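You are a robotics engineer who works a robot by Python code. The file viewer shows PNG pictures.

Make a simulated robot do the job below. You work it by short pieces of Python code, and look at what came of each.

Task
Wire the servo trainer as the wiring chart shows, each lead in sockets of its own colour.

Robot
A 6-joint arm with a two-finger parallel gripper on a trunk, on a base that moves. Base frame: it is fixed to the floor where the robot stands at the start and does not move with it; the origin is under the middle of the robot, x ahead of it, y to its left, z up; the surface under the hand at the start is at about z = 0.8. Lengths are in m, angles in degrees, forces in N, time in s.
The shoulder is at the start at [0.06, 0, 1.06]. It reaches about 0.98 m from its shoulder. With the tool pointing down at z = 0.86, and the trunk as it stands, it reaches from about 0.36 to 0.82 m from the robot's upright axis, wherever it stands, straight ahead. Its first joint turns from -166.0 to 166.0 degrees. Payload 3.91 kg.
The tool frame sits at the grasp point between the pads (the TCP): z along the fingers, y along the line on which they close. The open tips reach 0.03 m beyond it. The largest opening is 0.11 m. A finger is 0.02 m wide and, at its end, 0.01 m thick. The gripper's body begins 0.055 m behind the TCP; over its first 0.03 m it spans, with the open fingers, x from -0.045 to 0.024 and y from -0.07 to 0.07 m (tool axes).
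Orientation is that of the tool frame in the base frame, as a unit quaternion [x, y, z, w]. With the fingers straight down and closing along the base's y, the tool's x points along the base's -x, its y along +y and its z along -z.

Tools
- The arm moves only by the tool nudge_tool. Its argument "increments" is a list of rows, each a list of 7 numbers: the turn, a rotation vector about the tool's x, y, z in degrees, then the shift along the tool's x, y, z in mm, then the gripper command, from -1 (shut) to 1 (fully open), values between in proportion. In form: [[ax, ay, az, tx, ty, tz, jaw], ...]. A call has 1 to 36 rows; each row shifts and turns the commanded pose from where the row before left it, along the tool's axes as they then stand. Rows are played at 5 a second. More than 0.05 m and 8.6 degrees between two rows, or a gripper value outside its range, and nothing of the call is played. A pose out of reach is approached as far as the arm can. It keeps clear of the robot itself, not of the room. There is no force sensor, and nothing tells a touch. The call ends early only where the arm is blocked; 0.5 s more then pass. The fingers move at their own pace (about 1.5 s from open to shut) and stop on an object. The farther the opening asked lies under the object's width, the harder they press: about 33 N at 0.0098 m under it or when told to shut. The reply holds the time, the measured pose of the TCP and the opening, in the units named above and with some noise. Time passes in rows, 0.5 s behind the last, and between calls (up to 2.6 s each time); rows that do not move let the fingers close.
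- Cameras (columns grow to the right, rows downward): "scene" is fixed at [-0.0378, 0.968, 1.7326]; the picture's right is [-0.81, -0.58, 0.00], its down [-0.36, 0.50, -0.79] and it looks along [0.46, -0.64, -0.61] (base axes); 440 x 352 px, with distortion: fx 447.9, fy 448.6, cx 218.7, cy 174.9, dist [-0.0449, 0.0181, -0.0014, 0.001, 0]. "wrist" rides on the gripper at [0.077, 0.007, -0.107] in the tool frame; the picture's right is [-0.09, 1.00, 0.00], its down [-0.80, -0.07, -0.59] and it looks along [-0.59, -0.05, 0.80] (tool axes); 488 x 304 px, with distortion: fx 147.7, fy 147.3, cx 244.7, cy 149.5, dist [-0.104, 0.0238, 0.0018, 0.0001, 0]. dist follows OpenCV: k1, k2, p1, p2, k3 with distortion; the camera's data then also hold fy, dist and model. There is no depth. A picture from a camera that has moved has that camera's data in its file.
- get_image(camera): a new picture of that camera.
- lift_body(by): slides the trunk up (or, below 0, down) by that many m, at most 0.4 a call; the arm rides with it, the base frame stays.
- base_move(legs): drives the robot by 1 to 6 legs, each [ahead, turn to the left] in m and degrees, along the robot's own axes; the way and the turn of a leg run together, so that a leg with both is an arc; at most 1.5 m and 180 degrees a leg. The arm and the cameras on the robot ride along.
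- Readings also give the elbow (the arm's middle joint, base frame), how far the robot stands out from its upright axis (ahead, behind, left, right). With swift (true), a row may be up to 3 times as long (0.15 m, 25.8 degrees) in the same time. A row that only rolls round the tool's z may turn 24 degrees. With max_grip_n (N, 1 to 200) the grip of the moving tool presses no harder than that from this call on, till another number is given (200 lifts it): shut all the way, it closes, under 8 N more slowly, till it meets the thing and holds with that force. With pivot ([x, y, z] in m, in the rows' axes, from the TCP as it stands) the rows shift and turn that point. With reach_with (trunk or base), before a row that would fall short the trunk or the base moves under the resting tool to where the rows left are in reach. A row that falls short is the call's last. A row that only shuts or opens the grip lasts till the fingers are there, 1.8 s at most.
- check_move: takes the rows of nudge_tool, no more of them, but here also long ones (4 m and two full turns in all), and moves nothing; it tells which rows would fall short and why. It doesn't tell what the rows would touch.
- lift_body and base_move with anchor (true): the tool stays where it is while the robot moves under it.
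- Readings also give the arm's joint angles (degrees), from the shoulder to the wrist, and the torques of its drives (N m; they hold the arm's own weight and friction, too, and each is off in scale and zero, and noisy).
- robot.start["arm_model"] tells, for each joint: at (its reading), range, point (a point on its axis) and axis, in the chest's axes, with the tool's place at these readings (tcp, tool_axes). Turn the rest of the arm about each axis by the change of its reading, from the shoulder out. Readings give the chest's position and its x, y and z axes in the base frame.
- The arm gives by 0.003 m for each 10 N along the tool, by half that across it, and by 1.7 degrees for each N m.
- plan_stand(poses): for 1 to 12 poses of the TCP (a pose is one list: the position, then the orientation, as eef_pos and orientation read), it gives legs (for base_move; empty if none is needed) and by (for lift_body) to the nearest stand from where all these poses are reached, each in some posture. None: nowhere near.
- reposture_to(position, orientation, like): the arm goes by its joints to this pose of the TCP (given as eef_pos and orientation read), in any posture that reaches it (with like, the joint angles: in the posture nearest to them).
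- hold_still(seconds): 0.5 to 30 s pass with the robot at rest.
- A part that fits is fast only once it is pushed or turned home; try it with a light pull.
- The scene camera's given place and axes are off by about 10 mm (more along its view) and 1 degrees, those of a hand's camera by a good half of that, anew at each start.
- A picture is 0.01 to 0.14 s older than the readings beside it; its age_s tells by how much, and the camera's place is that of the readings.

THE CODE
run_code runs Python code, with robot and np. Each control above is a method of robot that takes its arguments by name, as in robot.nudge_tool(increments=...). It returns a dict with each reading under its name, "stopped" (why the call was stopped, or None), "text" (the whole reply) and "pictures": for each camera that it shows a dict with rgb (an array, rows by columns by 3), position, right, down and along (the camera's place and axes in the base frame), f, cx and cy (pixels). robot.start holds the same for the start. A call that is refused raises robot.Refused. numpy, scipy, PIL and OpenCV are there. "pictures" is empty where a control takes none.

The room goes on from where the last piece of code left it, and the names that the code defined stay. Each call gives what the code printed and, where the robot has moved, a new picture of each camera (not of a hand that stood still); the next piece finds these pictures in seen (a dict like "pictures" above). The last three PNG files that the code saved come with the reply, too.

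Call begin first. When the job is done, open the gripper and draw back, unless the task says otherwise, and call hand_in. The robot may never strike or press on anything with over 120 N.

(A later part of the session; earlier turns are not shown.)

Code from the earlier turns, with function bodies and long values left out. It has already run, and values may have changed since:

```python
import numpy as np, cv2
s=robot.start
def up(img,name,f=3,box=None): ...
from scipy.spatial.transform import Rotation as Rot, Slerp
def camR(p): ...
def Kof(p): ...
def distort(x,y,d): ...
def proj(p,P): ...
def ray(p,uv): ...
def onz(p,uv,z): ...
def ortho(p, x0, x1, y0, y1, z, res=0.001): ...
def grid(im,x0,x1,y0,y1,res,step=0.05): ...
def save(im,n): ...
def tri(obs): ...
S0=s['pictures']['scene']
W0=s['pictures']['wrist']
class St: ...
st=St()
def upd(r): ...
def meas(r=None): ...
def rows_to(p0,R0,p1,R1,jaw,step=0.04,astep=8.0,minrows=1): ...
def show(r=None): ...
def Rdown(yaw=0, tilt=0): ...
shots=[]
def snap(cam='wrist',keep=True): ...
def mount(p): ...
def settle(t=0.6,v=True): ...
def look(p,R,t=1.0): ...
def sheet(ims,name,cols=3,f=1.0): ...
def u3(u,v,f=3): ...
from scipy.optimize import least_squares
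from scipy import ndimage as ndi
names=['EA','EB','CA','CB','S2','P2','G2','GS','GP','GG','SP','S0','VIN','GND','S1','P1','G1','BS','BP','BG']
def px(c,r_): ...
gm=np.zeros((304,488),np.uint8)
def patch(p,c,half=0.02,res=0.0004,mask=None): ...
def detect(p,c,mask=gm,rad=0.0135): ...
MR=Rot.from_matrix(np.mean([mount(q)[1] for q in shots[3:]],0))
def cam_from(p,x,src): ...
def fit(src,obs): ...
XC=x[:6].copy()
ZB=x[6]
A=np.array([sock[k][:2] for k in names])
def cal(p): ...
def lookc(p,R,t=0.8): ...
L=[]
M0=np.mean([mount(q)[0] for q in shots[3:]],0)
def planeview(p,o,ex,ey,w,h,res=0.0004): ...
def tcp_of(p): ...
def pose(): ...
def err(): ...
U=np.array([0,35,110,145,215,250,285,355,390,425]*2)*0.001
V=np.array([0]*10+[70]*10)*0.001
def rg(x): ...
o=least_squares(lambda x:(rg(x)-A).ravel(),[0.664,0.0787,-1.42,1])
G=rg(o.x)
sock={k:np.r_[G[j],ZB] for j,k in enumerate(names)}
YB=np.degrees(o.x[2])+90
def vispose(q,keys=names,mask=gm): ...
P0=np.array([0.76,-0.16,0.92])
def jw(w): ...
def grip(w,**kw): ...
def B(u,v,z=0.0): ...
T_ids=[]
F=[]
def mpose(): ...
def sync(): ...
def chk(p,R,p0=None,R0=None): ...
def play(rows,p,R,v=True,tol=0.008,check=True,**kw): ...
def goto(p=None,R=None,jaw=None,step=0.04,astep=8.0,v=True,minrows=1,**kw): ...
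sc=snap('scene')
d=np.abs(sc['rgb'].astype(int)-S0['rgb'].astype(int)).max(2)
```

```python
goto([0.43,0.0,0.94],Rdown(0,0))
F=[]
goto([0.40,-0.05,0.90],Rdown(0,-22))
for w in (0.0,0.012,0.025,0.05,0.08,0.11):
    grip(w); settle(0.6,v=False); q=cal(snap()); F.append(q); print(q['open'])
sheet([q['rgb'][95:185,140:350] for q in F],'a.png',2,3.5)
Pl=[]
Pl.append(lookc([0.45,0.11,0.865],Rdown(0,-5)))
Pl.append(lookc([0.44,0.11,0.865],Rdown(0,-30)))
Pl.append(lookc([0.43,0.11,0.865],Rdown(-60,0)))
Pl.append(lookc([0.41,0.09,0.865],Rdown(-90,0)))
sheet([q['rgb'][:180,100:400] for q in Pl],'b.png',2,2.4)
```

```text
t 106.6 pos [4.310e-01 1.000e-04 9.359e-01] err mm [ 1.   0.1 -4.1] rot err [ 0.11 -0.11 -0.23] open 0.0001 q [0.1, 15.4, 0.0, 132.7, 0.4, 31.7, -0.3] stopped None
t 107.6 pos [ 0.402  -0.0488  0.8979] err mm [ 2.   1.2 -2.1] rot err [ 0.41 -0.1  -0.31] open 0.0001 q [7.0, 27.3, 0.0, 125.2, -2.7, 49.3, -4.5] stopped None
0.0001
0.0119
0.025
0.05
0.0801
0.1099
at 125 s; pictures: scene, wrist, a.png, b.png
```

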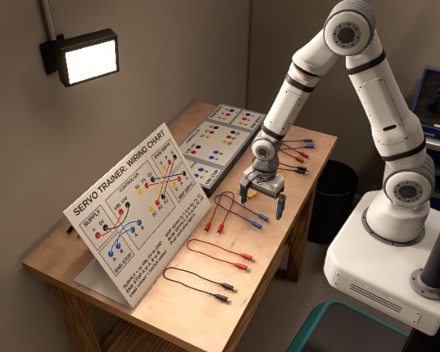

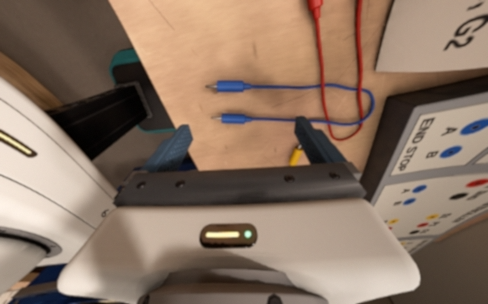

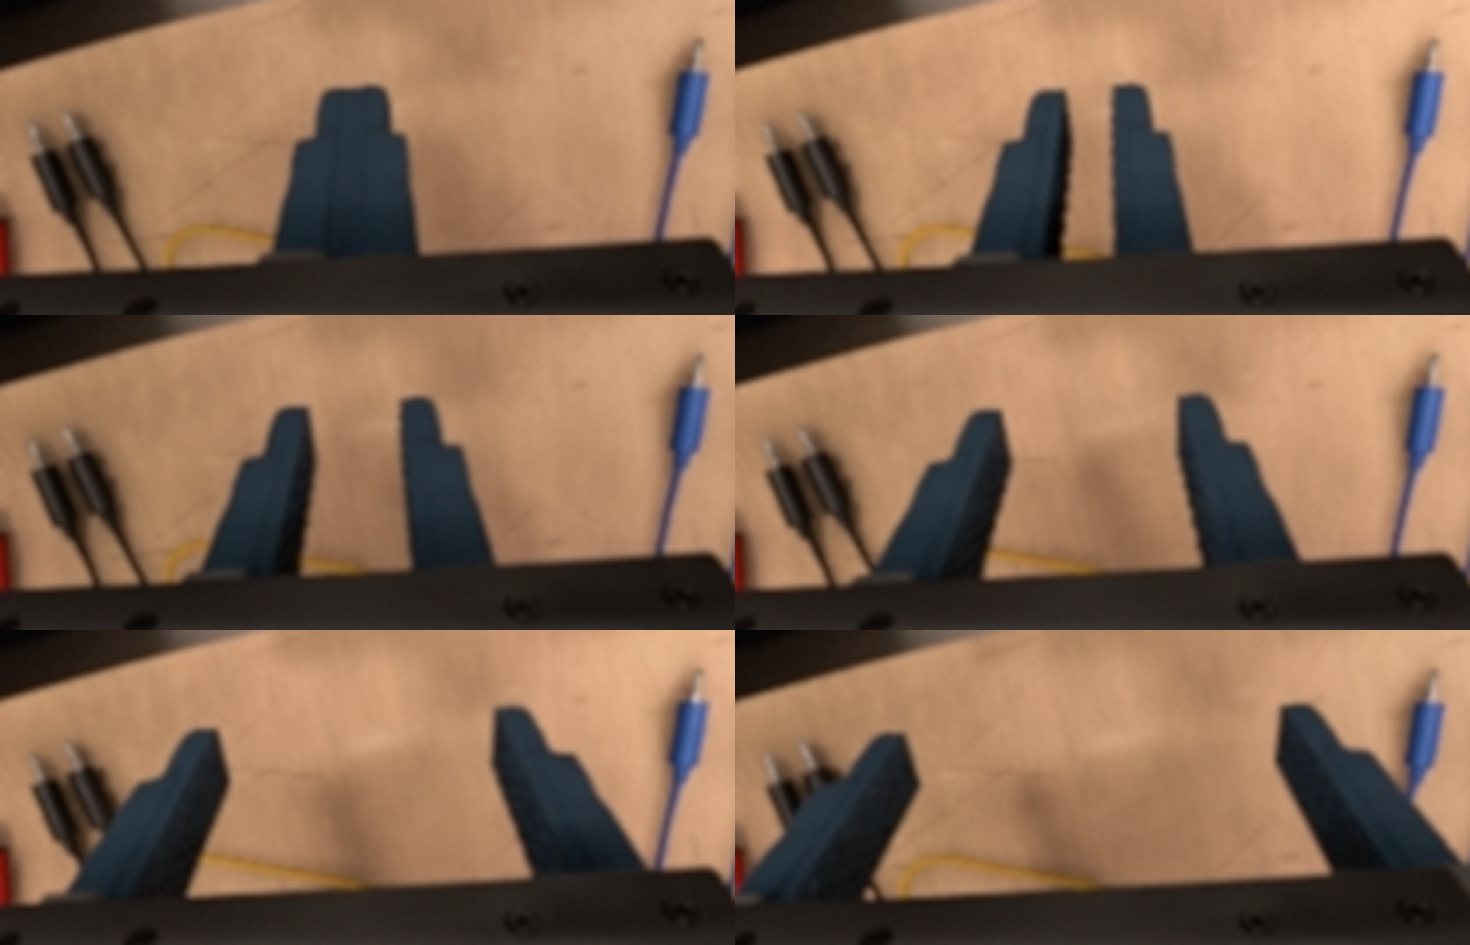

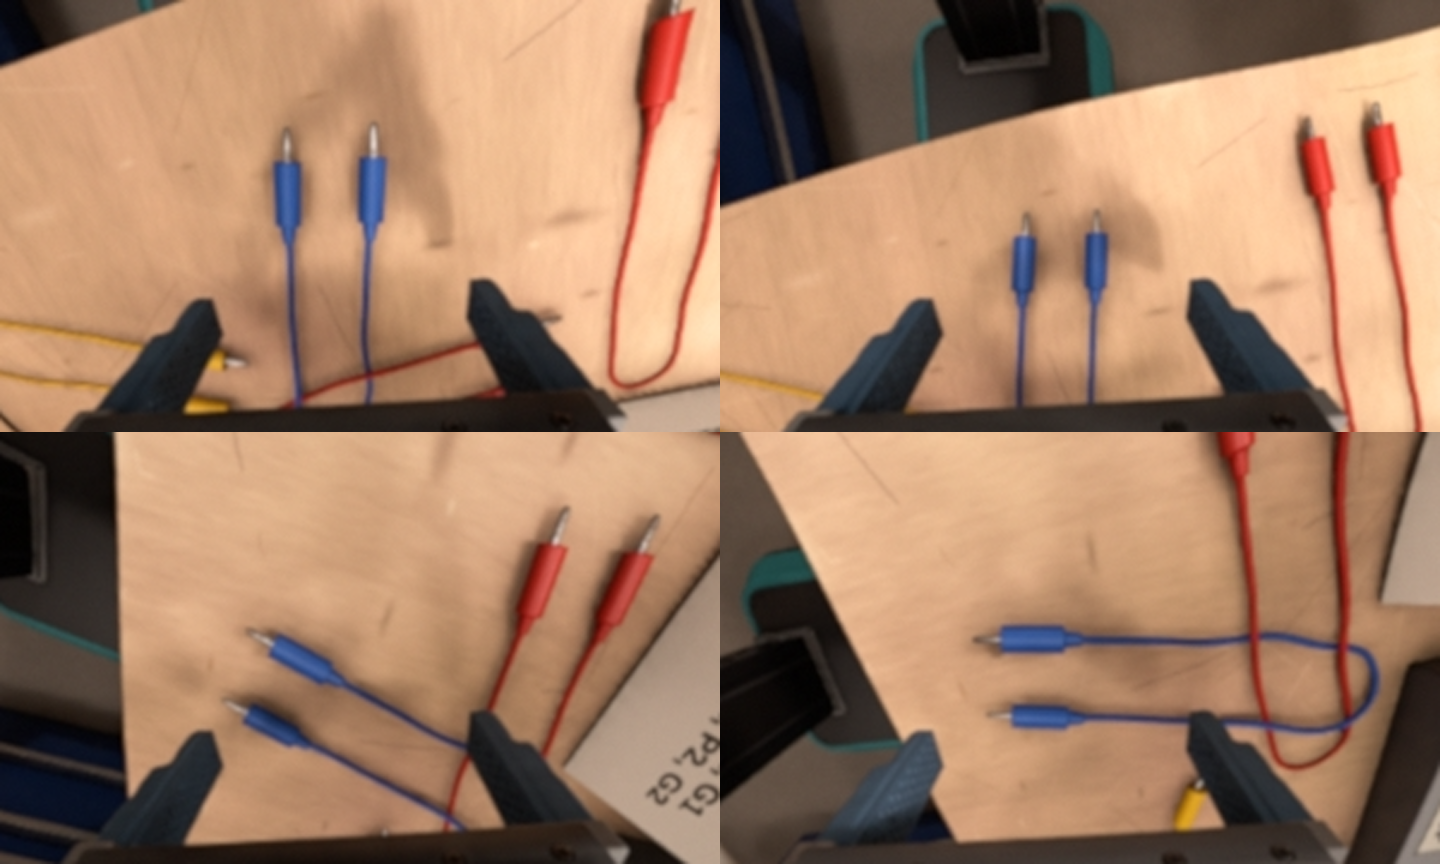

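```python
obs=[]
for i in list(range(3,15))+T_ids:
    qc=cal(shots[i])
    for k in names:
        d=detect(qc,sock[k])
        if d is not None: obs.append((i,k,d[0],d[1]))
ids=sorted(set(o[0] for o in obs))
def avgcam(p):
    # mean of the two noisy pose readings
    q=dict(p); tp,tR=tcp_of(p)
    dR=Rot.from_rotvec(0.4*(p['tR']*tR.inv()).as_rotvec()); R=dR*tR; t=(tp+p['tp'])/2
    return t,R
def mkcam(p,t,R,x):
    q=dict(p); Rc=R*MR; q['position']=t+R.apply(M0)+Rc.apply(x[:3]); q['right'],q['down'],q['along']=(Rc*Rot.from_rotvec(x[3:6])).as_matrix().T; q['T']=t; q['TR']=R
    return q
AV={i:avgcam(shots[i]) for i in ids}
def res(x):
    Gd=np.c_[rg(np.r_[x[7:10],1.0]),np.full(20,x[6])]
    out=[]
    for j,i in enumerate(ids):
        d=x[10+6*j:16+6*j]; t,R=AV[i]
        c=mkcam(shots[i],t+d[:3],Rot.from_rotvec(d[3:])*R,x)
        oo=[o for o in obs if o[0]==i]
        out.append(((proj(c,Gd[[names.index(o[1]) for o in oo]])-np.array([o[2] for o in oo]))/0.15).ravel())
        out.append(d[:3]/0.0004); out.append(d[3:]/np.radians(0.06))
    return np.concatenate(out)
x0=np.r_[XC,ZB,0.66404698,0.07865056,-1.41929465,np.zeros(6*len(ids))]
o=least_squares(res,x0,x_scale=0.001,loss='soft_l1'); x=o.x
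sd=np.sqrt(np.diag(np.linalg.inv(o.jac.T@o.jac)))
print(len(obs),np.sqrt((o.fun**2).mean()),'t',np.round(x[:3]*1000,2),'r',np.round(np.degrees(x[3:6]),2),x[6:10],np.round(sd[:10]*1000,2))
print(np.round(x[10:].reshape(-1,6).std(0)*[1000,1000,1000,57.3,57.3,57.3],2))
XC=x[:6].copy(); ZB=x[6]; G=rg(np.r_[x[7:10],1.0]); sock={k:np.r_[G[j],ZB] for j,k in enumerate(names)}; YB=np.degrees(x[9])+90
TCAM={i:mkcam(shots[i],AV[i][0]+x[10+6*j:13+6*j],Rot.from_rotvec(x[13+6*j:16+6*j])*AV[i][1],x) for j,i in enumerate(ids)}
def cal(p):
    t,R=avgcam(p); return mkcam(p,t,R,XC)
def toolcam(p=None): return mkcam(p or shots[3],np.zeros(3),Rot.identity(),XC)
TC=toolcam(); print(TC['position'],TC['along'])
def crop(q,box,f):
    return cv2.resize(q['rgb'][box[1]:box[3],box[0]:box[2]],None,fx=f,fy=f,interpolation=cv2.INTER_CUBIC)
def draw(im,uv,box,f,col=(0,255,0),closed=False):
    pts=((np.asarray(uv)-box[:2]+0.5)*f-0.5)
    cv2.polylines(im,[np.round(pts*16).astype(np.int32)],closed,col,1,cv2.LINE_AA,4)
ims=[]
for q in (F[1],F[3],F[5]):
    box=np.array([165,105,325,170]); im=crop(q,box,9); w=q['open']/2
    for sg in (-1,1):
        draw(im,proj(TC,[[0.01,sg*w,-0.03],[0.01,sg*w,0.03],[-0.01,sg*w,0.03],[-0.01,sg*w,-0.03]]),box,9)
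        draw(im,proj(TC,[[0.01,sg*w,0.03],[0.01,sg*(w+0.01),0.03],[0.01,sg*(w+0.01),0.0]]),box,9)
    ims.append(im)
save(np.vstack(ims),'a.png')
```

```text
295 0.5420147969258791 t [ 3.07  4.51 -0.17] r [-0.13  0.17 -0.6 ] [ 0.84042162  0.66448791  0.07848037 -1.41841246] [0.25 0.43 0.42 0.63 0.68 0.72 0.54 0.27 0.24 0.89]
[0.31 0.4  0.44 0.03 0.02 0.03]
[ 0.07383312  0.00965589 -0.11016398] [-0.59378071 -0.04983608  0.80308208]
at 125 s; pictures: a.png
```

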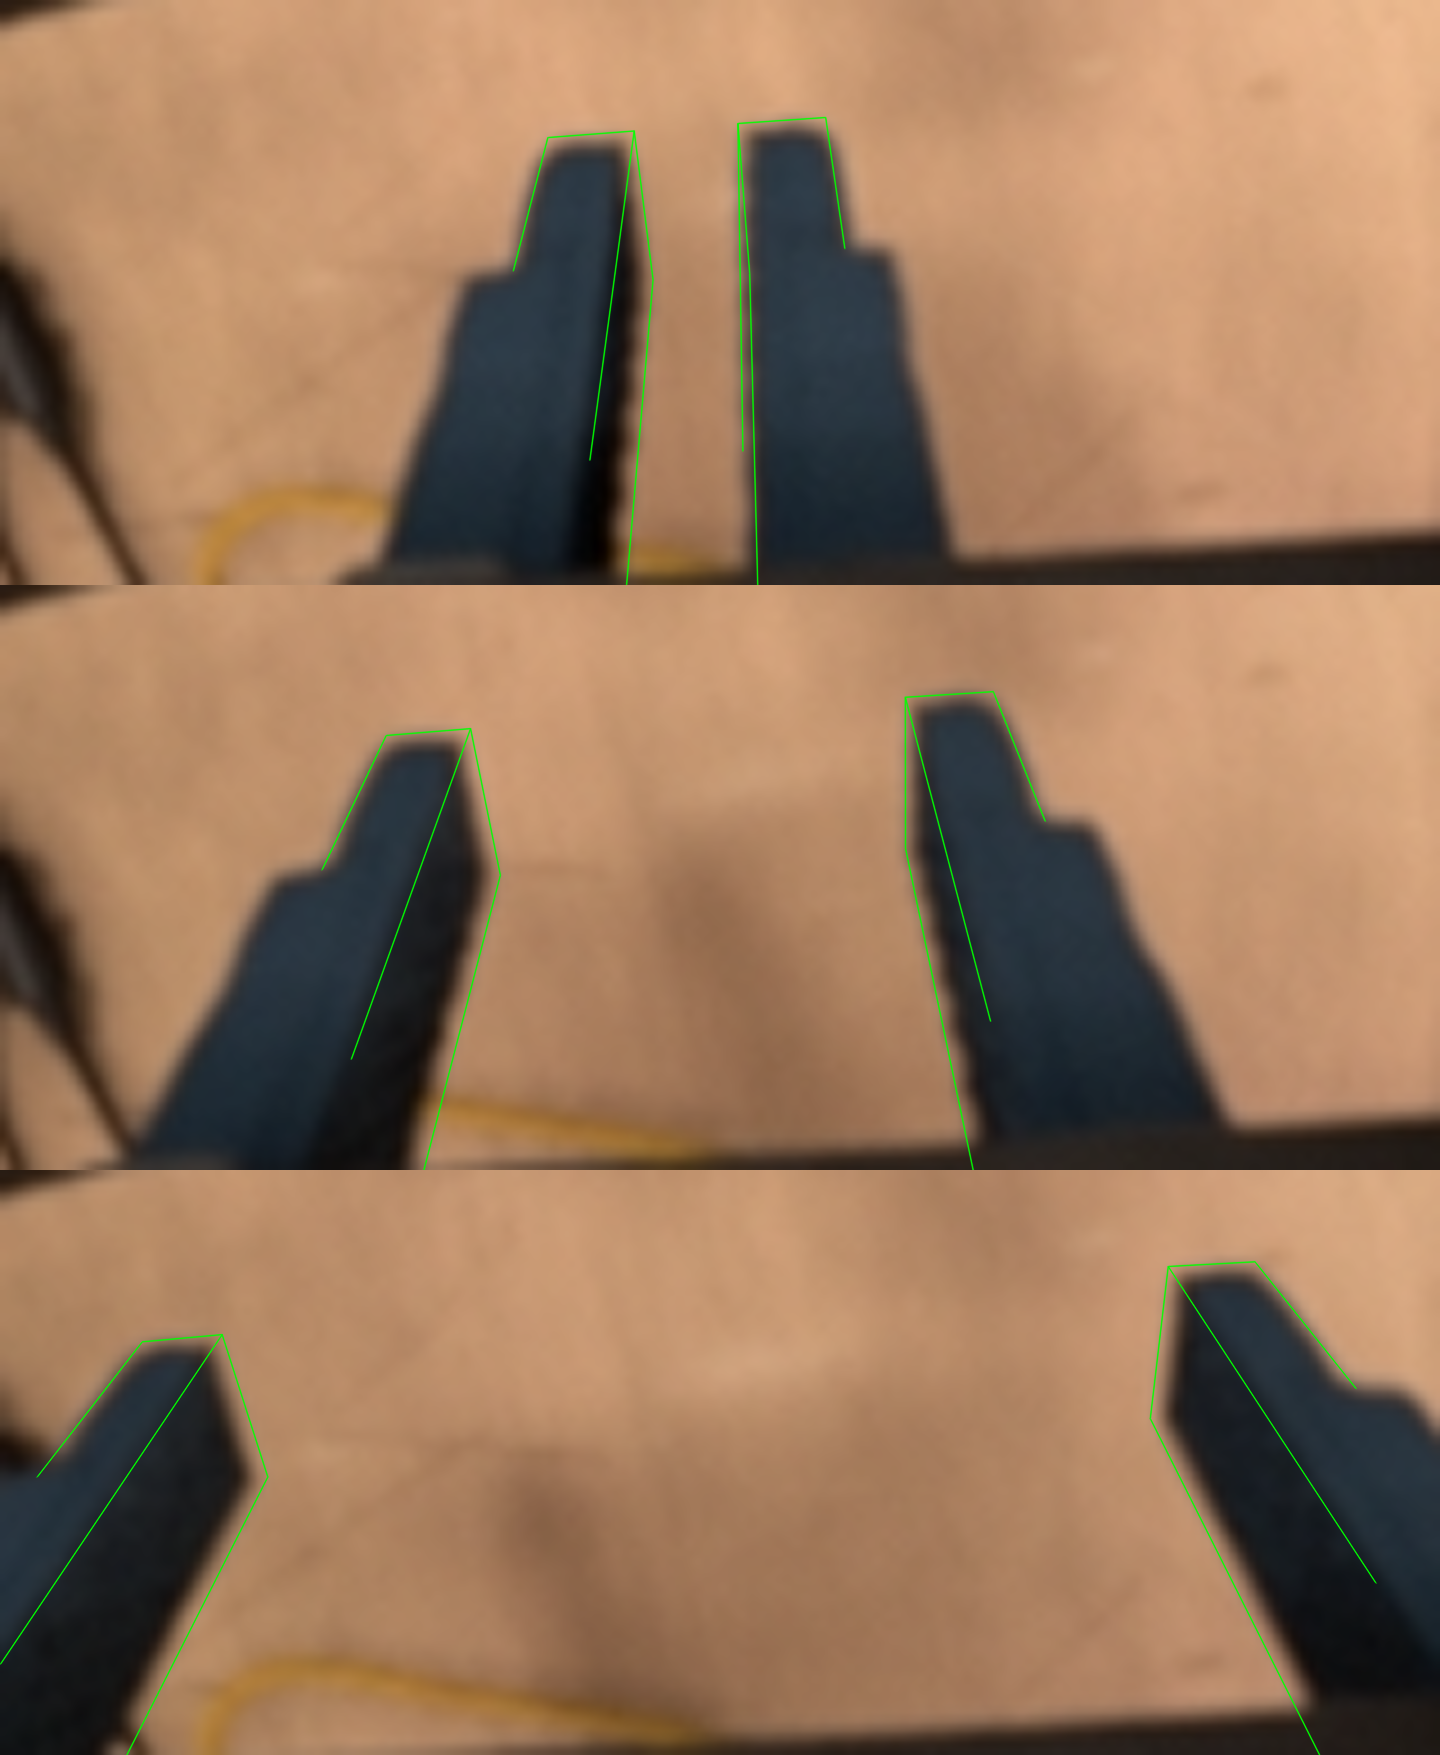

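```python
from scipy.special import ndtr
def lin(rgb): 
    c=rgb.astype(np.float32)/255; return np.where(c<0.04045,c/12.92,((c+0.055)/1.055)**2.4)
def perp(d):
    a=np.cross(d,[0,0,1.]) if abs(d[2])<0.9 else np.cross(d,[1.,0,0]); a/=np.linalg.norm(a); return a,np.cross(d,a)
TH=np.linspace(0,2*np.pi,28,endpoint=False)
def hull(q,rings,P,d):
    a,b=perp(d); circ=np.outer(np.cos(TH),a)+np.outer(np.sin(TH),b)
    pts=np.vstack([P+d*s_+circ*r_ for s_,r_ in rings]); uv=proj(q,pts)
    idx=cv2.convexHull(uv.astype(np.float32),returnPoints=False)[:,0]
    return uv[idx]
def sdist(poly,pix):
    a=poly; b=np.roll(poly,-1,0); e=b-a; L2=(e**2).sum(1)+1e-12
    w=pix[:,None,:]-a[None]; t=np.clip((w*e).sum(2)/L2,0,1)
    dd=np.sqrt(((w-t[...,None]*e)**2).sum(2)).min(1)
    cr=e[None,:,0]*w[...,1]-e[None,:,1]*w[...,0]
    ins=(cr>=0).all(1)|(cr<=0).all(1)
    return np.where(ins,-dd,dd)
DIM=dict(r=0.006,L=0.028,rt=0.0035,Lt=0.008,rp=0.002,Lp=0.014,rc=0.0016)
def parts(D):
    return dict(body=[(0,D['r']),(-D['L'],D['r'])],tail=[(-D['L'],D['rt']),(-D['L']-D['Lt'],D['rt'])],
      pin=[(0,D['rp']),(D['Lp']-0.002,D['rp']),(D['Lp']-0.0006,D['rp']*0.7),(D['Lp'],D['rp']*0.2)],cab=[(-D['L']-D['Lt'],D['rc']),(-D['L']-D['Lt']-0.008,D['rc'])])
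def plug_pix(q,P,d,D=DIM,margin=3.5,mask=None):
    pr=parts(D); hs=[hull(q,pr[k],P,d) for k in ('body','tail','pin')]
    al=np.vstack(hs); lo=np.maximum(np.floor(al.min(0)-margin),0).astype(int); hi=np.minimum(np.ceil(al.max(0)+margin),[487,303]).astype(int)
    X,Y=np.meshgrid(np.arange(lo[0],hi[0]+1),np.arange(lo[1],hi[1]+1)); pix=np.c_[X.ravel(),Y.ravel()]
    sd=np.min([sdist(h,pix.astype(float)) for h in hs],0); k=sd<margin
    if mask is not None: k&=mask[pix[:,1],pix[:,0]]==0
    pix=pix[k]; return pix.astype(float),lin(q['rgb'])[pix[:,1],pix[:,0]]
SIG=0.85
def plug_res(q,pix,I,P,d,D=DIM,sig=SIG,full=False):
    pr=parts(D); al={k:ndtr(-sdist(hull(q,pr[k],P,d),pix)/sig) for k in pr}
    ab=np.maximum(np.maximum(al['body'],al['tail']),al['cab']*0.9); ap=al['pin']*(1-ab); bg=1-ab-ap
    c=proj(q,[P-d*D['L'],P]); ax=(c[1]-c[0]); n_=np.linalg.norm(ax); ax/=n_; m=c.mean(0)
    l=(pix-m)@ax/max(n_,8); s_=(pix-m)@np.array([-ax[1],ax[0]])/8
    A_=np.c_[ab,ab*s_,ab*s_**2,ap,ap*s_,bg,bg*s_,bg*l]
    co=np.linalg.solve(A_.T@A_+1e-4*np.eye(A_.shape[1]),A_.T@I)
    r_=(A_@co-I)/max(I.mean(),0.02)
    return (r_,A_@co) if full else r_.ravel()
def dirv(yaw,el=0): return np.array([np.cos(yaw)*np.cos(el),np.sin(yaw)*np.cos(el),np.sin(el)])
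Pl=[cal(shots[q['id']]) for q in Pl]
def u24(u,v): return (100+(u+0.5)/2.4-0.5,(v+0.5)/2.4-0.5)
init=[]
for a,b_ in [((287,162),(288,225)),((373,157),(372,222))]:
    f_=onz(Pl[0],np.array(u24(*a)),0.806); t_=onz(Pl[0],np.array(u24(*b_)),0.806); dd=f_-t_; init+= [f_[0],f_[1],np.arctan2(dd[1],dd[0])]; print(f_,np.linalg.norm(dd))
ks=['r','L','rt','Lt','Lp','rp']
x=np.r_[init,0.806,0.0,[DIM[k] for k in ks],0.85,np.zeros(12)]
def unpack(x):
    D=dict(DIM); D.update({k:x[8+j] for j,k in enumerate(ks)})
    return D,[(np.array([x[3*j],x[3*j+1],x[6]]),dirv(x[3*j+2],x[7])) for j in range(2)]
for it in range(3):
    D,pl=unpack(x); data=[[plug_pix(q,P-x[15+3*i:18+3*i],d,D,margin=4.5 if it==0 else 3.5,mask=gm) for P,d in pl] for i,q in enumerate(Pl)]
    def res(x):
        D,pl=unpack(x)
        return np.concatenate([plug_res(q,*data[i][j],P-x[15+3*i:18+3*i],d,D,x[14])/0.1 for i,q in enumerate(Pl) for j,(P,d) in enumerate(pl)]+[x[15:]/0.0001])
    o=least_squares(res,x,x_scale=np.r_[[.001,.001,.03]*2,.001,.03,[.001]*6,0.2,[.001]*12],diff_step=None,loss='soft_l1',max_nfev=12); x=o.x
    print(np.round(x[:8],4),{k:round(x[8+j]*1000,2) for j,k in enumerate(ks)},x[14],np.round(x[15:]*1000,1),np.sqrt((o.fun**2).mean()))
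def overlay(q,P,d,D=DIM,f=8,half=32):
    c=proj(q,P-d*0.012); c=np.clip(c,[half,half],[488-half,304-half]); box=np.r_[c-half,c+half].astype(int); box[2:]=box[:2]+2*half; im=crop(q,box,f)
    for k,v in parts(D).items():
        if k!='cab': draw(im,hull(q,v,P,d),box,f,closed=True)
    return im
D,pl=unpack(x)
sheet([overlay(q,P-x[15+3*i:18+3*i],d,D,f=5) for P,d in pl for i,q in enumerate(Pl)],'a.png',4)
```

```text
[0.38821139 0.09170292 0.806     ] 0.02762011530466795
[0.38942025 0.12967843 0.806     ] 0.028142988314232575
[0.3883 0.0963 2.989  0.3893 0.1319 3.0341 0.8167 0.1429] {'r': np.float64(6.03), 'L': np.float64(26.72), 'rt': np.float64(3.53), 'Lt': np.float64(8.61), 'Lp': np.float64(11.38), 'rp': np.float64(4.41)} 1.5005513882510417 [ 0.2  2.8 -0.1 -1.7  1.3 -0.1  0.4 -1.   0.4  0.2 -0.1  0.1] 2.206860622828357
[0.3877 0.0945 2.9919 0.3888 0.1309 3.0376 0.8128 0.1279] {'r': np.float64(6.18), 'L': np.float64(27.3), 'rt': np.float64(3.54), 'Lt': np.float64(8.63), 'Lp': np.float64(11.81), 'rp': np.float64(4.44)} 1.3883793662051562 [-0.3  1.6 -0.1 -1.4  0.3  0.   0.3 -0.8  0.3  0.4 -0.3 -0. ] 2.261191791735372
[0.3877 0.0945 2.9917 0.3888 0.1309 3.037  0.8127 0.1289] {'r': np.float64(6.18), 'L': np.float64(27.27), 'rt': np.float64(3.53), 'Lt': np.float64(8.65), 'Lp': np.float64(11.79), 'rp': np.float64(4.5)} 1.3891201870397383 [-0.3  1.6 -0.1 -1.3  0.3 -0.   0.4 -0.8  0.3  0.4 -0.3 -0. ] 2.2558153502588505
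at 125 s; pictures: a.png
```

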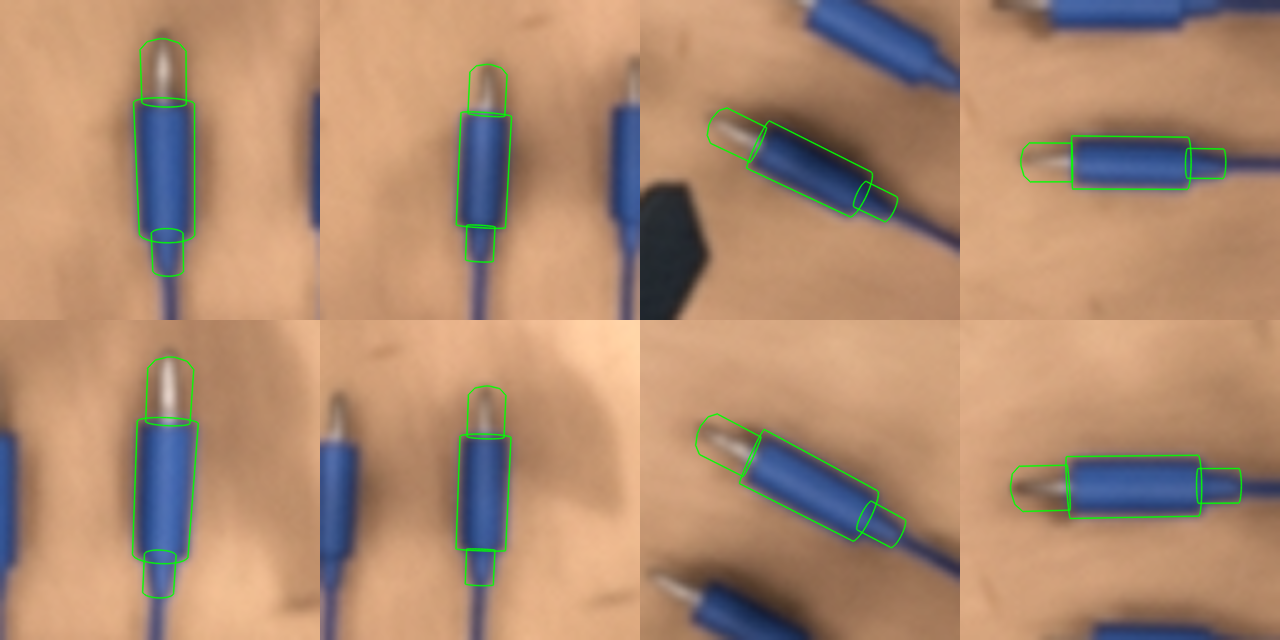

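```python
def whiten(I):
    # down-weight the background's own colour direction (shadows)
    br=I.sum(1); b=np.median(I[br>np.percentile(br,60)]/br[br>np.percentile(br,60),None],0); b/=np.linalg.norm(b); return b
def plug_pix(q,P,d,D=DIM,margin=3.5,mask=None,wb=0.25):
    pr=parts(D); hs=[hull(q,pr[k],P,d) for k in ('body','tail','pin')]
    al=np.vstack(hs); lo=np.maximum(np.floor(al.min(0)-margin),0).astype(int); hi=np.minimum(np.ceil(al.max(0)+margin),[487,303]).astype(int)
    X,Y=np.meshgrid(np.arange(lo[0],hi[0]+1),np.arange(lo[1],hi[1]+1)); pix=np.c_[X.ravel(),Y.ravel()]
    sd=np.min([sdist(h,pix.astype(float)) for h in hs],0); k=sd<margin
    if mask is not None: k&=mask[pix[:,1],pix[:,0]]==0
    pix=pix[k]; sd=sd[k]; I=lin(q['rgb'])[pix[:,1],pix[:,0]].astype(float)
    b=np.median(I[sd>margin-1.2],0); nb=np.linalg.norm(b); b=b/nb
    I=(I-(1-wb)*np.outer(I@b,b))/nb
    return pix.astype(float),I
def plug_res(q,pix,I,P,d,D=DIM,sig=SIG):
    pr=parts(D); sd={k:sdist(hull(q,pr[k],P,d),pix) for k in pr}; al={k:ndtr(-sd[k]/sig) for k in pr}
    ab=np.maximum(np.maximum(al['body'],al['tail']),al['cab']*0.9); ap=al['pin']*(1-ab); bg=1-ab-ap
    c=proj(q,[P-d*D['L'],P]); ax=(c[1]-c[0]); n_=np.linalg.norm(ax); ax/=n_; m=c.mean(0)
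    l=(pix-m)@ax/max(n_,8); s_=(pix-m)@np.array([-ax[1],ax[0]])/8
    halo=np.exp(-np.maximum(sd['body'],0)/5)
    A_=np.c_[ab,ab*s_,ab*s_**2,ap,bg,bg*s_,bg*l,bg*halo,bg*halo*np.tanh(3*s_)]
    co=np.linalg.solve(A_.T@A_+np.diag([1e-4,.5,.5,1e-2,1e-4,.1,.1,.3,.3]),A_.T@I)
    return (A_@co-I).ravel()
ks=['r','L','rt','Lt','Lp']
x=np.r_[init,0.806,0.0,[DIM[k] for k in ks],0.002,0.85,np.zeros(12)]
for it in range(3):
    D,pl=unpack(x); data=[[plug_pix(q,P-x[15+3*i:18+3*i],d,D,margin=4,mask=gm,wb=0.15) for P,d in pl] for i,q in enumerate(Pl)]
    def res(x):
        D,pl=unpack(x)
        return np.concatenate([plug_res(q,*data[i][j],P-x[15+3*i:18+3*i],d,D,x[14])/0.02 for i,q in enumerate(Pl) for j,(P,d) in enumerate(pl)]+[x[15:]/0.0002,[x[13]]])
    o=least_squares(res,x,x_scale=np.r_[[.001,.001,.03]*2,.001,.03,[.001]*6,0.2,[.001]*12],loss='soft_l1',max_nfev=10); x=o.x
    print(np.round(x[:8],4),{k:round(x[8+j]*1000,2) for j,k in enumerate(ks)},x[14],np.round(x[15:]*1000,1),np.sqrt((o.fun**2).mean()))
D,pl=unpack(x)
sheet([overlay(q,P-x[15+3*i:18+3*i],d,D,f=5) for P,d in pl for i,q in enumerate(Pl)],'a.png',4)
# table height from texture
def hp(im): 
    g=np.log(im.astype(np.float32).sum(2)+10); return cv2.GaussianBlur(g,(0,0),1.5)-cv2.GaussianBlur(g,(0,0),6)
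views=Pl+[cal(shots[q['id']]) for q in L[2:]]
for z in np.arange(0.796,0.808,0.001):
    H=[hp(ortho(q,0.385,0.475,0.145,0.225,z,0.0005))[10:-10,10:-10] for q in views]
    C=np.corrcoef([h.ravel() for h in H]); print(round(z,4),np.round(C[np.triu_indices(len(H),1)].mean(),3),np.round(C[0,1:],2))
```

```text
[0.3844 0.0821 3.0064 0.3859 0.1276 3.0461 0.7699 0.0249] {'r': np.float64(5.11), 'L': np.float64(31.97), 'rt': np.float64(2.37), 'Lt': np.float64(9.31), 'Lp': np.float64(15.44)} 2.0096398446437447 [-6.2 -3.6 -1.9  4.1 -5.4  1.1 -0.8  8.3 -2.3  3.9  5.1 -1.9] 1.369485477235326
[0.3848 0.0829 3.0063 0.3864 0.1276 3.0462 0.7747 0.0231] {'r': np.float64(4.5), 'L': np.float64(30.28), 'rt': np.float64(2.23), 'Lt': np.float64(9.9), 'Lp': np.float64(16.42)} 2.1249624048890996 [-6.1 -3.3 -0.6  3.4 -5.2  1.9 -1.1  7.5 -0.5  3.3  4.6 -0.6] 1.495402393048483
[0.3852 0.0849 3.0057 0.3867 0.1279 3.0461 0.7834 0.0248] {'r': np.float64(4.34), 'L': np.float64(28.96), 'rt': np.float64(2.2), 'Lt': np.float64(9.73), 'Lp': np.float64(15.86)} 2.098889118839796 [-5.4 -2.6 -0.1  2.  -4.5  2.5 -1.4  5.3 -0.1  2.   3.2 -0. ] 1.4976096474104958
0.796 0.039 [ 0.04  0.01 -0.02  0.19  0.14]
0.797 0.04 [ 0.04  0.02 -0.02  0.19  0.15]
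0.798 0.039 [ 0.04  0.02 -0.02  0.19  0.14]
0.799 0.037 [ 0.04  0.02 -0.02  0.18  0.13]
0.8 0.034 [ 0.03  0.02 -0.02  0.18  0.12]
0.801 0.031 [ 0.03  0.02 -0.02  0.17  0.12]
0.802 0.029 [ 0.03  0.02 -0.02  0.17  0.12]
0.803 0.028 [ 0.03  0.02 -0.02  0.17  0.12]
0.804 0.028 [ 0.02  0.02 -0.03  0.16  0.13]
0.805 0.029 [ 0.02  0.02 -0.02  0.16  0.13]
0.806 0.029 [ 0.02  0.02 -0.02  0.15  0.13]
0.807 0.029 [ 0.02  0.01 -0.02  0.14  0.12]
0.808 0.028 [ 0.01  0.01 -0.02  0.13  0.11]
at 125 s; pictures: a.png
```

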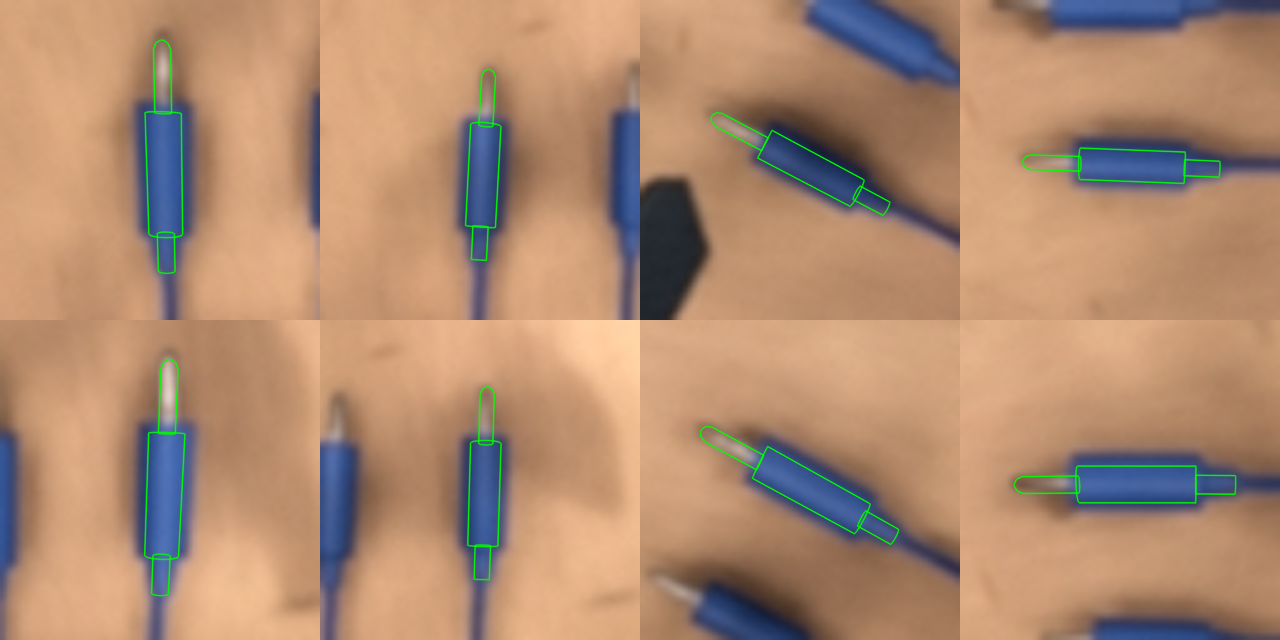

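```python
def chroma(im,col):
    f=im.astype(np.float32)+3; R_,G_,B_=f[...,0],f[...,1],f[...,2]; S_=R_+G_+B_
    if col=='blue': return (B_-R_)/S_
    if col=='red': return (R_-2*G_+B_*0.5)/S_
    if col=='yellow': return (G_+0.3*R_-1.6*B_)/S_
    if col=='black': return -np.log(R_)/4
def strip(q,P,d,half=0.04,w=0.02,res=0.0002):
    n=np.cross([0,0,1.],d); n/=np.linalg.norm(n)
    return planeview(q,P+d*0.025+n*w,-n,-d,2*w,0.075,res)
for z in (0.803,0.806,0.809):
    out=[]
    for q in Pl:
        row=[]
        for j in range(2):
            P=np.array([init[3*j],init[3*j+1],z]); d=dirv(init[3*j+2]); im=strip(q,P,d); c=chroma(im,'blue')
            bg=np.median(c); hi=np.percentile(c,96); m=c>(bg+hi)/2
            m=ndi.binary_opening(m,np.ones((20,42))); yy,xx=np.nonzero(m); row+= [xx.mean()*0.2,yy.mean()*0.2,m.sum(1)[m.sum(1)>0].mean()*0.2,m.any(1).sum()*0.2]
        out.append(row)
    print(z); print(np.round(out,1))
ims=[]
for j in range(2):
    for q in Pl:
        im=strip(q,np.array([init[3*j],init[3*j+1],0.806]),dirv(init[3*j+2]),w=0.012,res=0.00014)
        for k in range(0,76,5): cv2.line(im,(0,int(k/0.14)),(10 if k%25 else 25,int(k/0.14)),(0,255,0),1)
        ims.append(im)
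sheet(ims,'a.png',8)
```

```text
0.803
[[19.5 39.4 11.3 28.6 19.6 39.3 11.3 28.4]
 [21.  37.8 11.1 28.6 20.9 37.9 10.7 28.2]
 [18.9 38.7 12.1 29.  18.7 38.8 11.7 29.4]
 [18.9 37.8 11.8 29.2 19.1 37.4 11.2 29. ]]
0.806
[[20.  39.1 11.2 28.  19.5 39.1 11.1 27.8]
 [21.5 38.2 11.  27.8 20.8 38.4 10.5 27.6]
 [20.5 38.6 11.9 28.2 19.6 38.8 11.5 28.6]
 [20.2 37.9 11.6 28.6 19.7 37.7 11.  28.4]]
0.809
[[20.5 38.7 11.  27.4 19.3 38.9 11.  27.4]
 [22.  38.7 10.8 27.4 20.6 38.8 10.4 26.8]
 [22.1 38.3 11.7 27.6 20.5 38.7 11.3 28. ]
 [21.6 38.1 11.4 28.  20.4 38.  10.9 27.8]]
at 125 s; pictures: a.png
```

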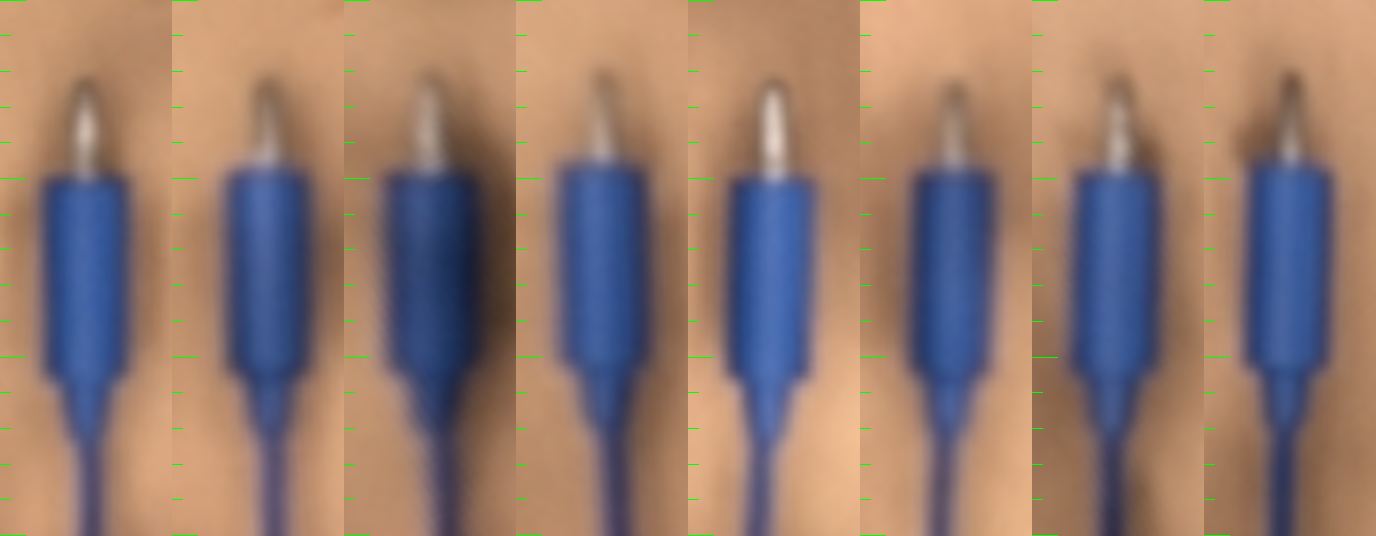

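```python
goto([0.43,0.05,0.95],Rdown(0,0),jaw=1.0,v=False)
qa=lookc([0.62,-0.26,0.895],Rdown(0,0))
up(qa['rgb'][0:170,150:350],'a.png',6)
goto([0.68,-0.05,0.98],Rdown(0,0),v=False)
qb=lookc([0.80,0.02,0.97],Rdown(30,10)); show()
qc=lookc([0.79,0.04,0.97],Rdown(70,0)); show()
b=(0.62,1.0,-0.05,0.6)
save(np.vstack([grid(ortho(q,*b,0.803,0.0006),*b,0.0006) for q in (qb,qc)]),'b.png')
```

```text
t 134.8 pos [0.8011 0.0191 0.9687] err mm [ 1.1 -0.9 -1.3] rot err [ 0.02 -0.2  -0.34] open 0.1099 q [-0.1, 54.6, 0.0, 55.5, 5.7, 61.2, -32.1] stopped None
t 137.1 pos [0.7915 0.0399 0.9675] err mm [ 1.5 -0.1 -2.5] rot err [ 0.19  0.13 -0.2 ] open 0.1099 q [-3.1, 59.8, 0.0, 44.4, 0.2, 75.7, -66.6] stopped None
at 137 s; pictures: scene, wrist, a.png, b.png
```

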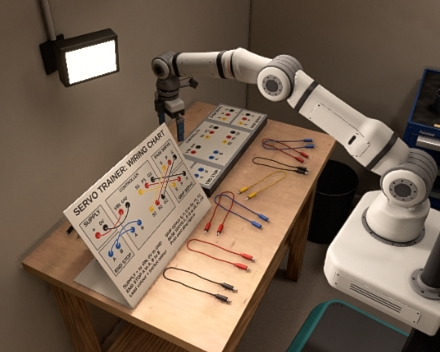

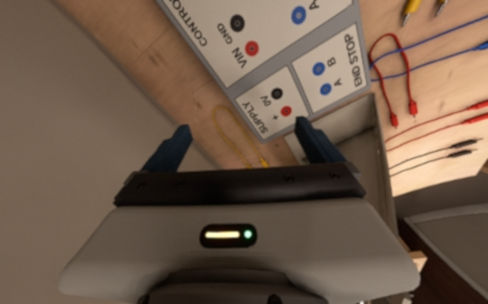

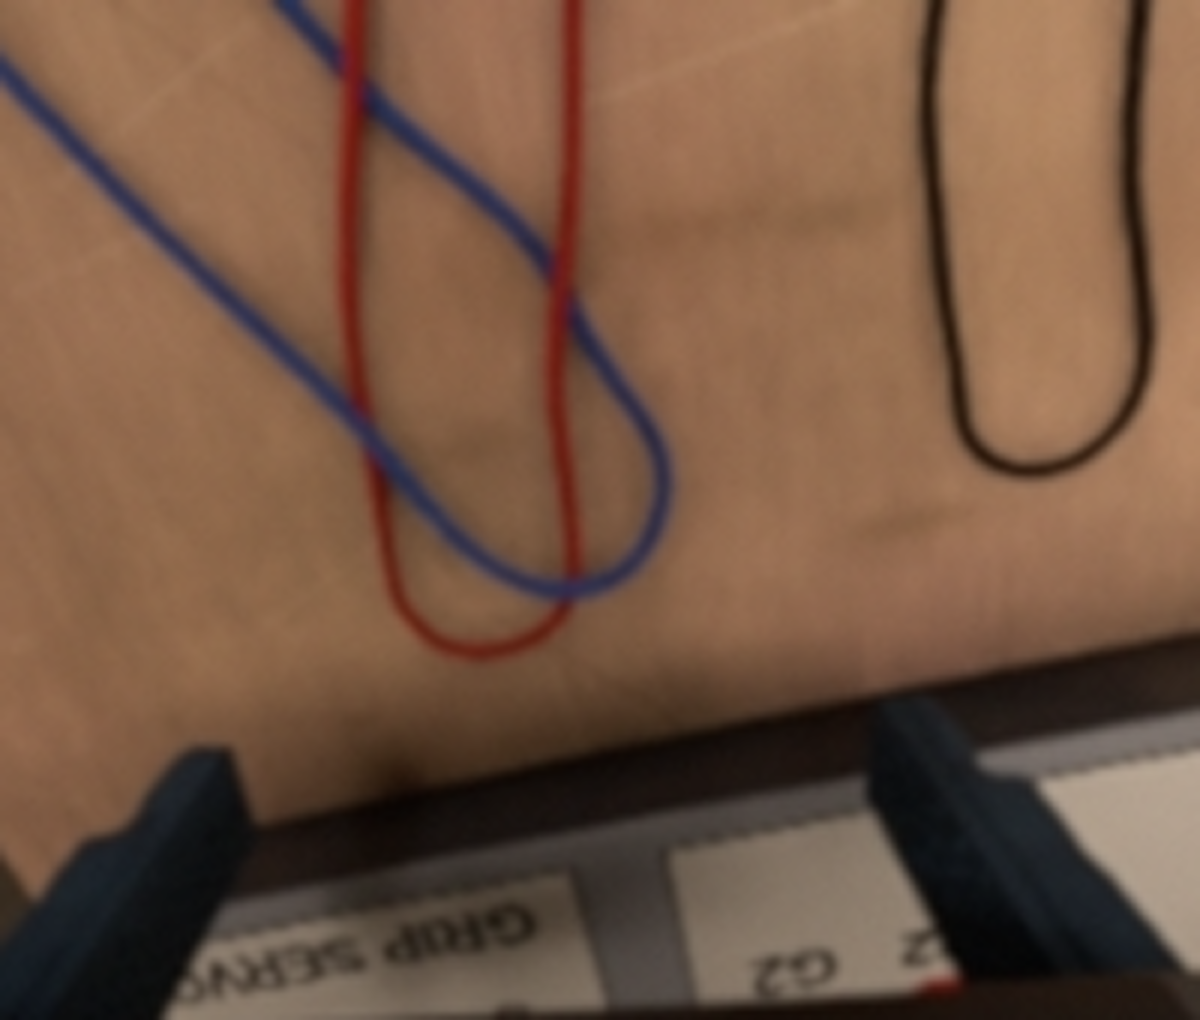

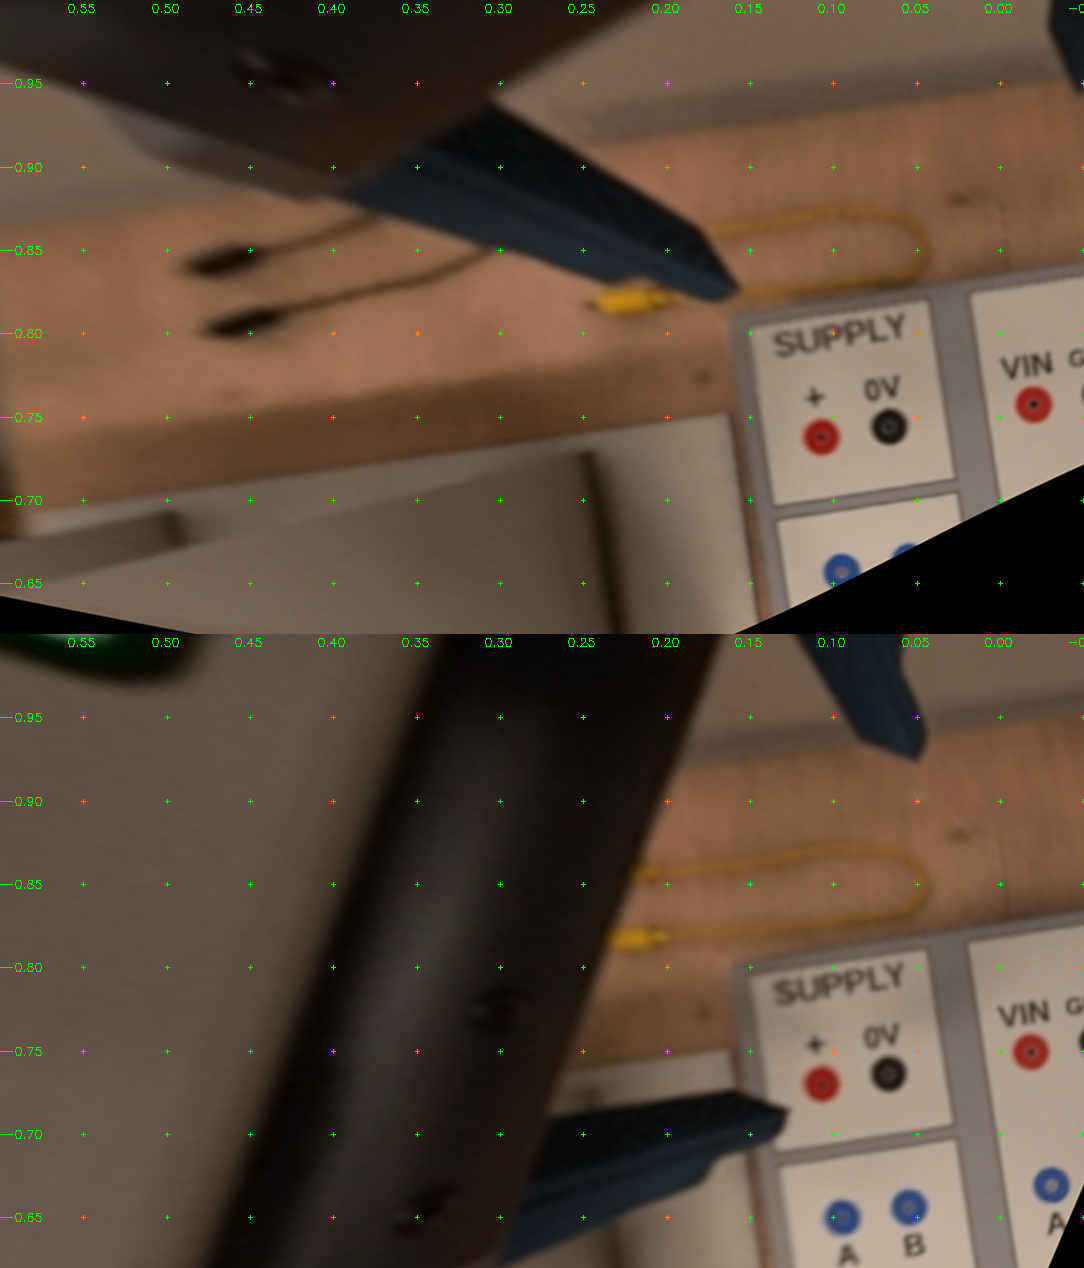

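```python
AM=s['arm_model']; JI=[0,1,3,4,5,6]
def fk(q,chest=None):
    chest=np.array(st.last['chest position']) if chest is None else chest
    Rc=np.array(st.last['chest axes']).T
    R=Rot.identity(); t=np.zeros(3); pts=[];axs=[]
    for j in JI:
        p0=np.array(AM['point'][j]); a0=np.array(AM['axis'][j]); a0/=np.linalg.norm(a0)
        p=R.apply(p0)+t; a=R.apply(a0); pts.append(p); axs.append(a)
        Rj=Rot.from_rotvec(a*np.radians(q[j]-AM['at'][j])); R=Rj*R; t=Rj.apply(t-p)+p
    tcp=R.apply(AM['tcp'])+t; TR=R*Rot.from_matrix(np.array(AM['tool_axes']).T)
    return Rc@tcp+chest,Rot.from_matrix(Rc)*TR,np.array(pts)@Rc.T+chest,np.array(axs)@Rc.T
def jac(q):
    t,R,pts,axs=fk(q); return np.vstack([np.cross(axs,t-pts).T,axs.T])
def ik(p,R,q0):
    q=np.array(q0,float)
    for i in range(40):
        t,Rq,_,_=fk(q); e=np.r_[p-t,(R*Rq.inv()).as_rotvec()*0.2]
        if np.linalg.norm(e)<1e-4: break
        J=jac(q); J[3:]*=0.2; dq=J.T@np.linalg.solve(J@J.T+1e-5*np.eye(6),e); dq*=min(1,0.3/np.abs(dq).max())
        q[JI]+=np.degrees(dq)
    return q,np.linalg.norm(e)
for q in shots[10:60:5]:
    t,R,_,_=fk(q['q']); print(np.round((t-cal(q)['T'])*1000,1),np.round(np.degrees((R*cal(q)['TR'].inv()).as_rotvec()),2))
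c19,c20=cal(shots[19]),cal(shots[20])
def r3(u,v): return (487-((u+0.5)/3-0.5),189-((v+0.5)/3-0.5))
UD=B(1,0)-B(0,0); VD=B(0,1)-B(0,0)
def toB(P): P=np.asarray(P)-B(0,0); return np.stack([P@UD,P@VD,P[...,2]],-1)
print('BR',toB(onz(c19,np.array(r3(944,326)),0.802)),toB(onz(c20,np.array(r3(940,467)),0.802)),'BL',toB(onz(c19,np.array(r3(314,363)),0.802)))
X,e=tri([(c20,r3(893,75)),(cal(dict(W0,tp=np.array(s['eef_pos']),tR=Rot.from_quat(s['orientation']))),u3(1337,730))]); print('TR',toB(X),e)
X,e=tri([(c20,r3(380,106)),(S0,(20+172/4,80+528/4))]); print('TL',toB(X),e)
# board template, 0.4 mm/px
TRES=0.0004; TU0,TU1,TV0,TV1=-0.05,0.475,-0.08,0.145
uu=np.arange(TU0,TU1,TRES); vv=np.arange(TV1,TV0,-TRES); UU,VV=np.meshgrid(uu,vv)
PW=B(0,0)+UU[...,None]*UD+VV[...,None]*VD
acc=np.zeros(PW.shape); wsum=np.zeros(PW.shape[:2])
dm=cv2.distanceTransform(np.pad((1-gm)[1:-1,1:-1],1).astype(np.uint8),cv2.DIST_L2,3)
for i,c in TCAM.items():
    uv=np.nan_to_num(proj(c,PW),nan=-10).astype(np.float32)
    Q=(PW-c['position'])@camR(c); okf=(np.hypot(Q[...,0],Q[...,1])<1.3*Q[...,2])
    im=cv2.remap(lin(c['rgb']),uv[...,0],uv[...,1],cv2.INTER_CUBIC); d_=cv2.remap(dm,uv[...,0],uv[...,1],cv2.INTER_LINEAR)*okf
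    gx=np.gradient(uv,axis=1); gy=np.gradient(uv,axis=0); a_=(gx**2).sum(2); b_=(gy**2).sum(2); c_=(gx*gy).sum(2)
    smin=np.sqrt(np.maximum((a_+b_)/2-np.sqrt(((a_-b_)/2)**2+c_**2),0))
    g=im.sum(2)*(d_>2); sm=cv2.resize(g,None,fx=.25,fy=.25,interpolation=cv2.INTER_AREA); sm=cv2.blur(cv2.morphologyEx(sm,cv2.MORPH_CLOSE,np.ones((21,21))),(5,5)); wl=cv2.resize(sm,g.shape[::-1])
    w=np.clip((d_-3)/8,0,1)*np.clip(smin,0,1)**8*(wl>0.1)
    acc+=im/np.maximum(wl,0.1)[...,None]*w[...,None]; wsum+=w
TPL=(acc/np.maximum(wsum,1e-30)[...,None]).astype(np.float32)
save((np.clip(TPL*2,0,1)**(1/2.2)*255).astype(np.uint8),'a.png')
```

```text
[0.9 0.8 0.2] [0.02 0.07 0.12]
[ 1.3 -0.2  0.1] [ 0.05  0.06 -0.05]
[0.1 1.1 1. ] [-0.06  0.05 -0.01]
[1.1 1.  0.1] [0.05 0.03 0.01]
[0.6 0.9 0.8] [0.04 0.08 0.04]
[0.6 0.1 0.2] [ 0.04  0.03 -0.1 ]
[ 1.2 -0.   0.5] [ 0.06  0.04 -0.03]
[ 1.  -0.8  0.8] [-0.08 -0.06 -0.02]
[1.4 0.1 2.3] [ 0.01 -0.07 -0.14]
BR [-0.0715403  -0.09285918 -0.03842162] [-0.07175138 -0.09124499 -0.03842162] BL [-0.49776431 -0.0858247  -0.03842162]
TR [-0.07115701  0.05495412  0.2250513 ] [array([0., 0.]), array([-0., -0.])]
TL [-0.49682529  0.07281995  0.22481034] [array([-0.4,  0.8]), array([0.3, 1. ])]
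code21:43: RuntimeWarning: overflow encountered in square
  smin=np.sqrt(np.maximum((a_+b_)/2-np.sqrt(((a_-b_)/2)**2+c_**2),0))
code21:43: RuntimeWarning: overflow encountered in add
  smin=np.sqrt(np.maximum((a_+b_)/2-np.sqrt(((a_-b_)/2)**2+c_**2),0))
at 137 s; pictures: a.png
```

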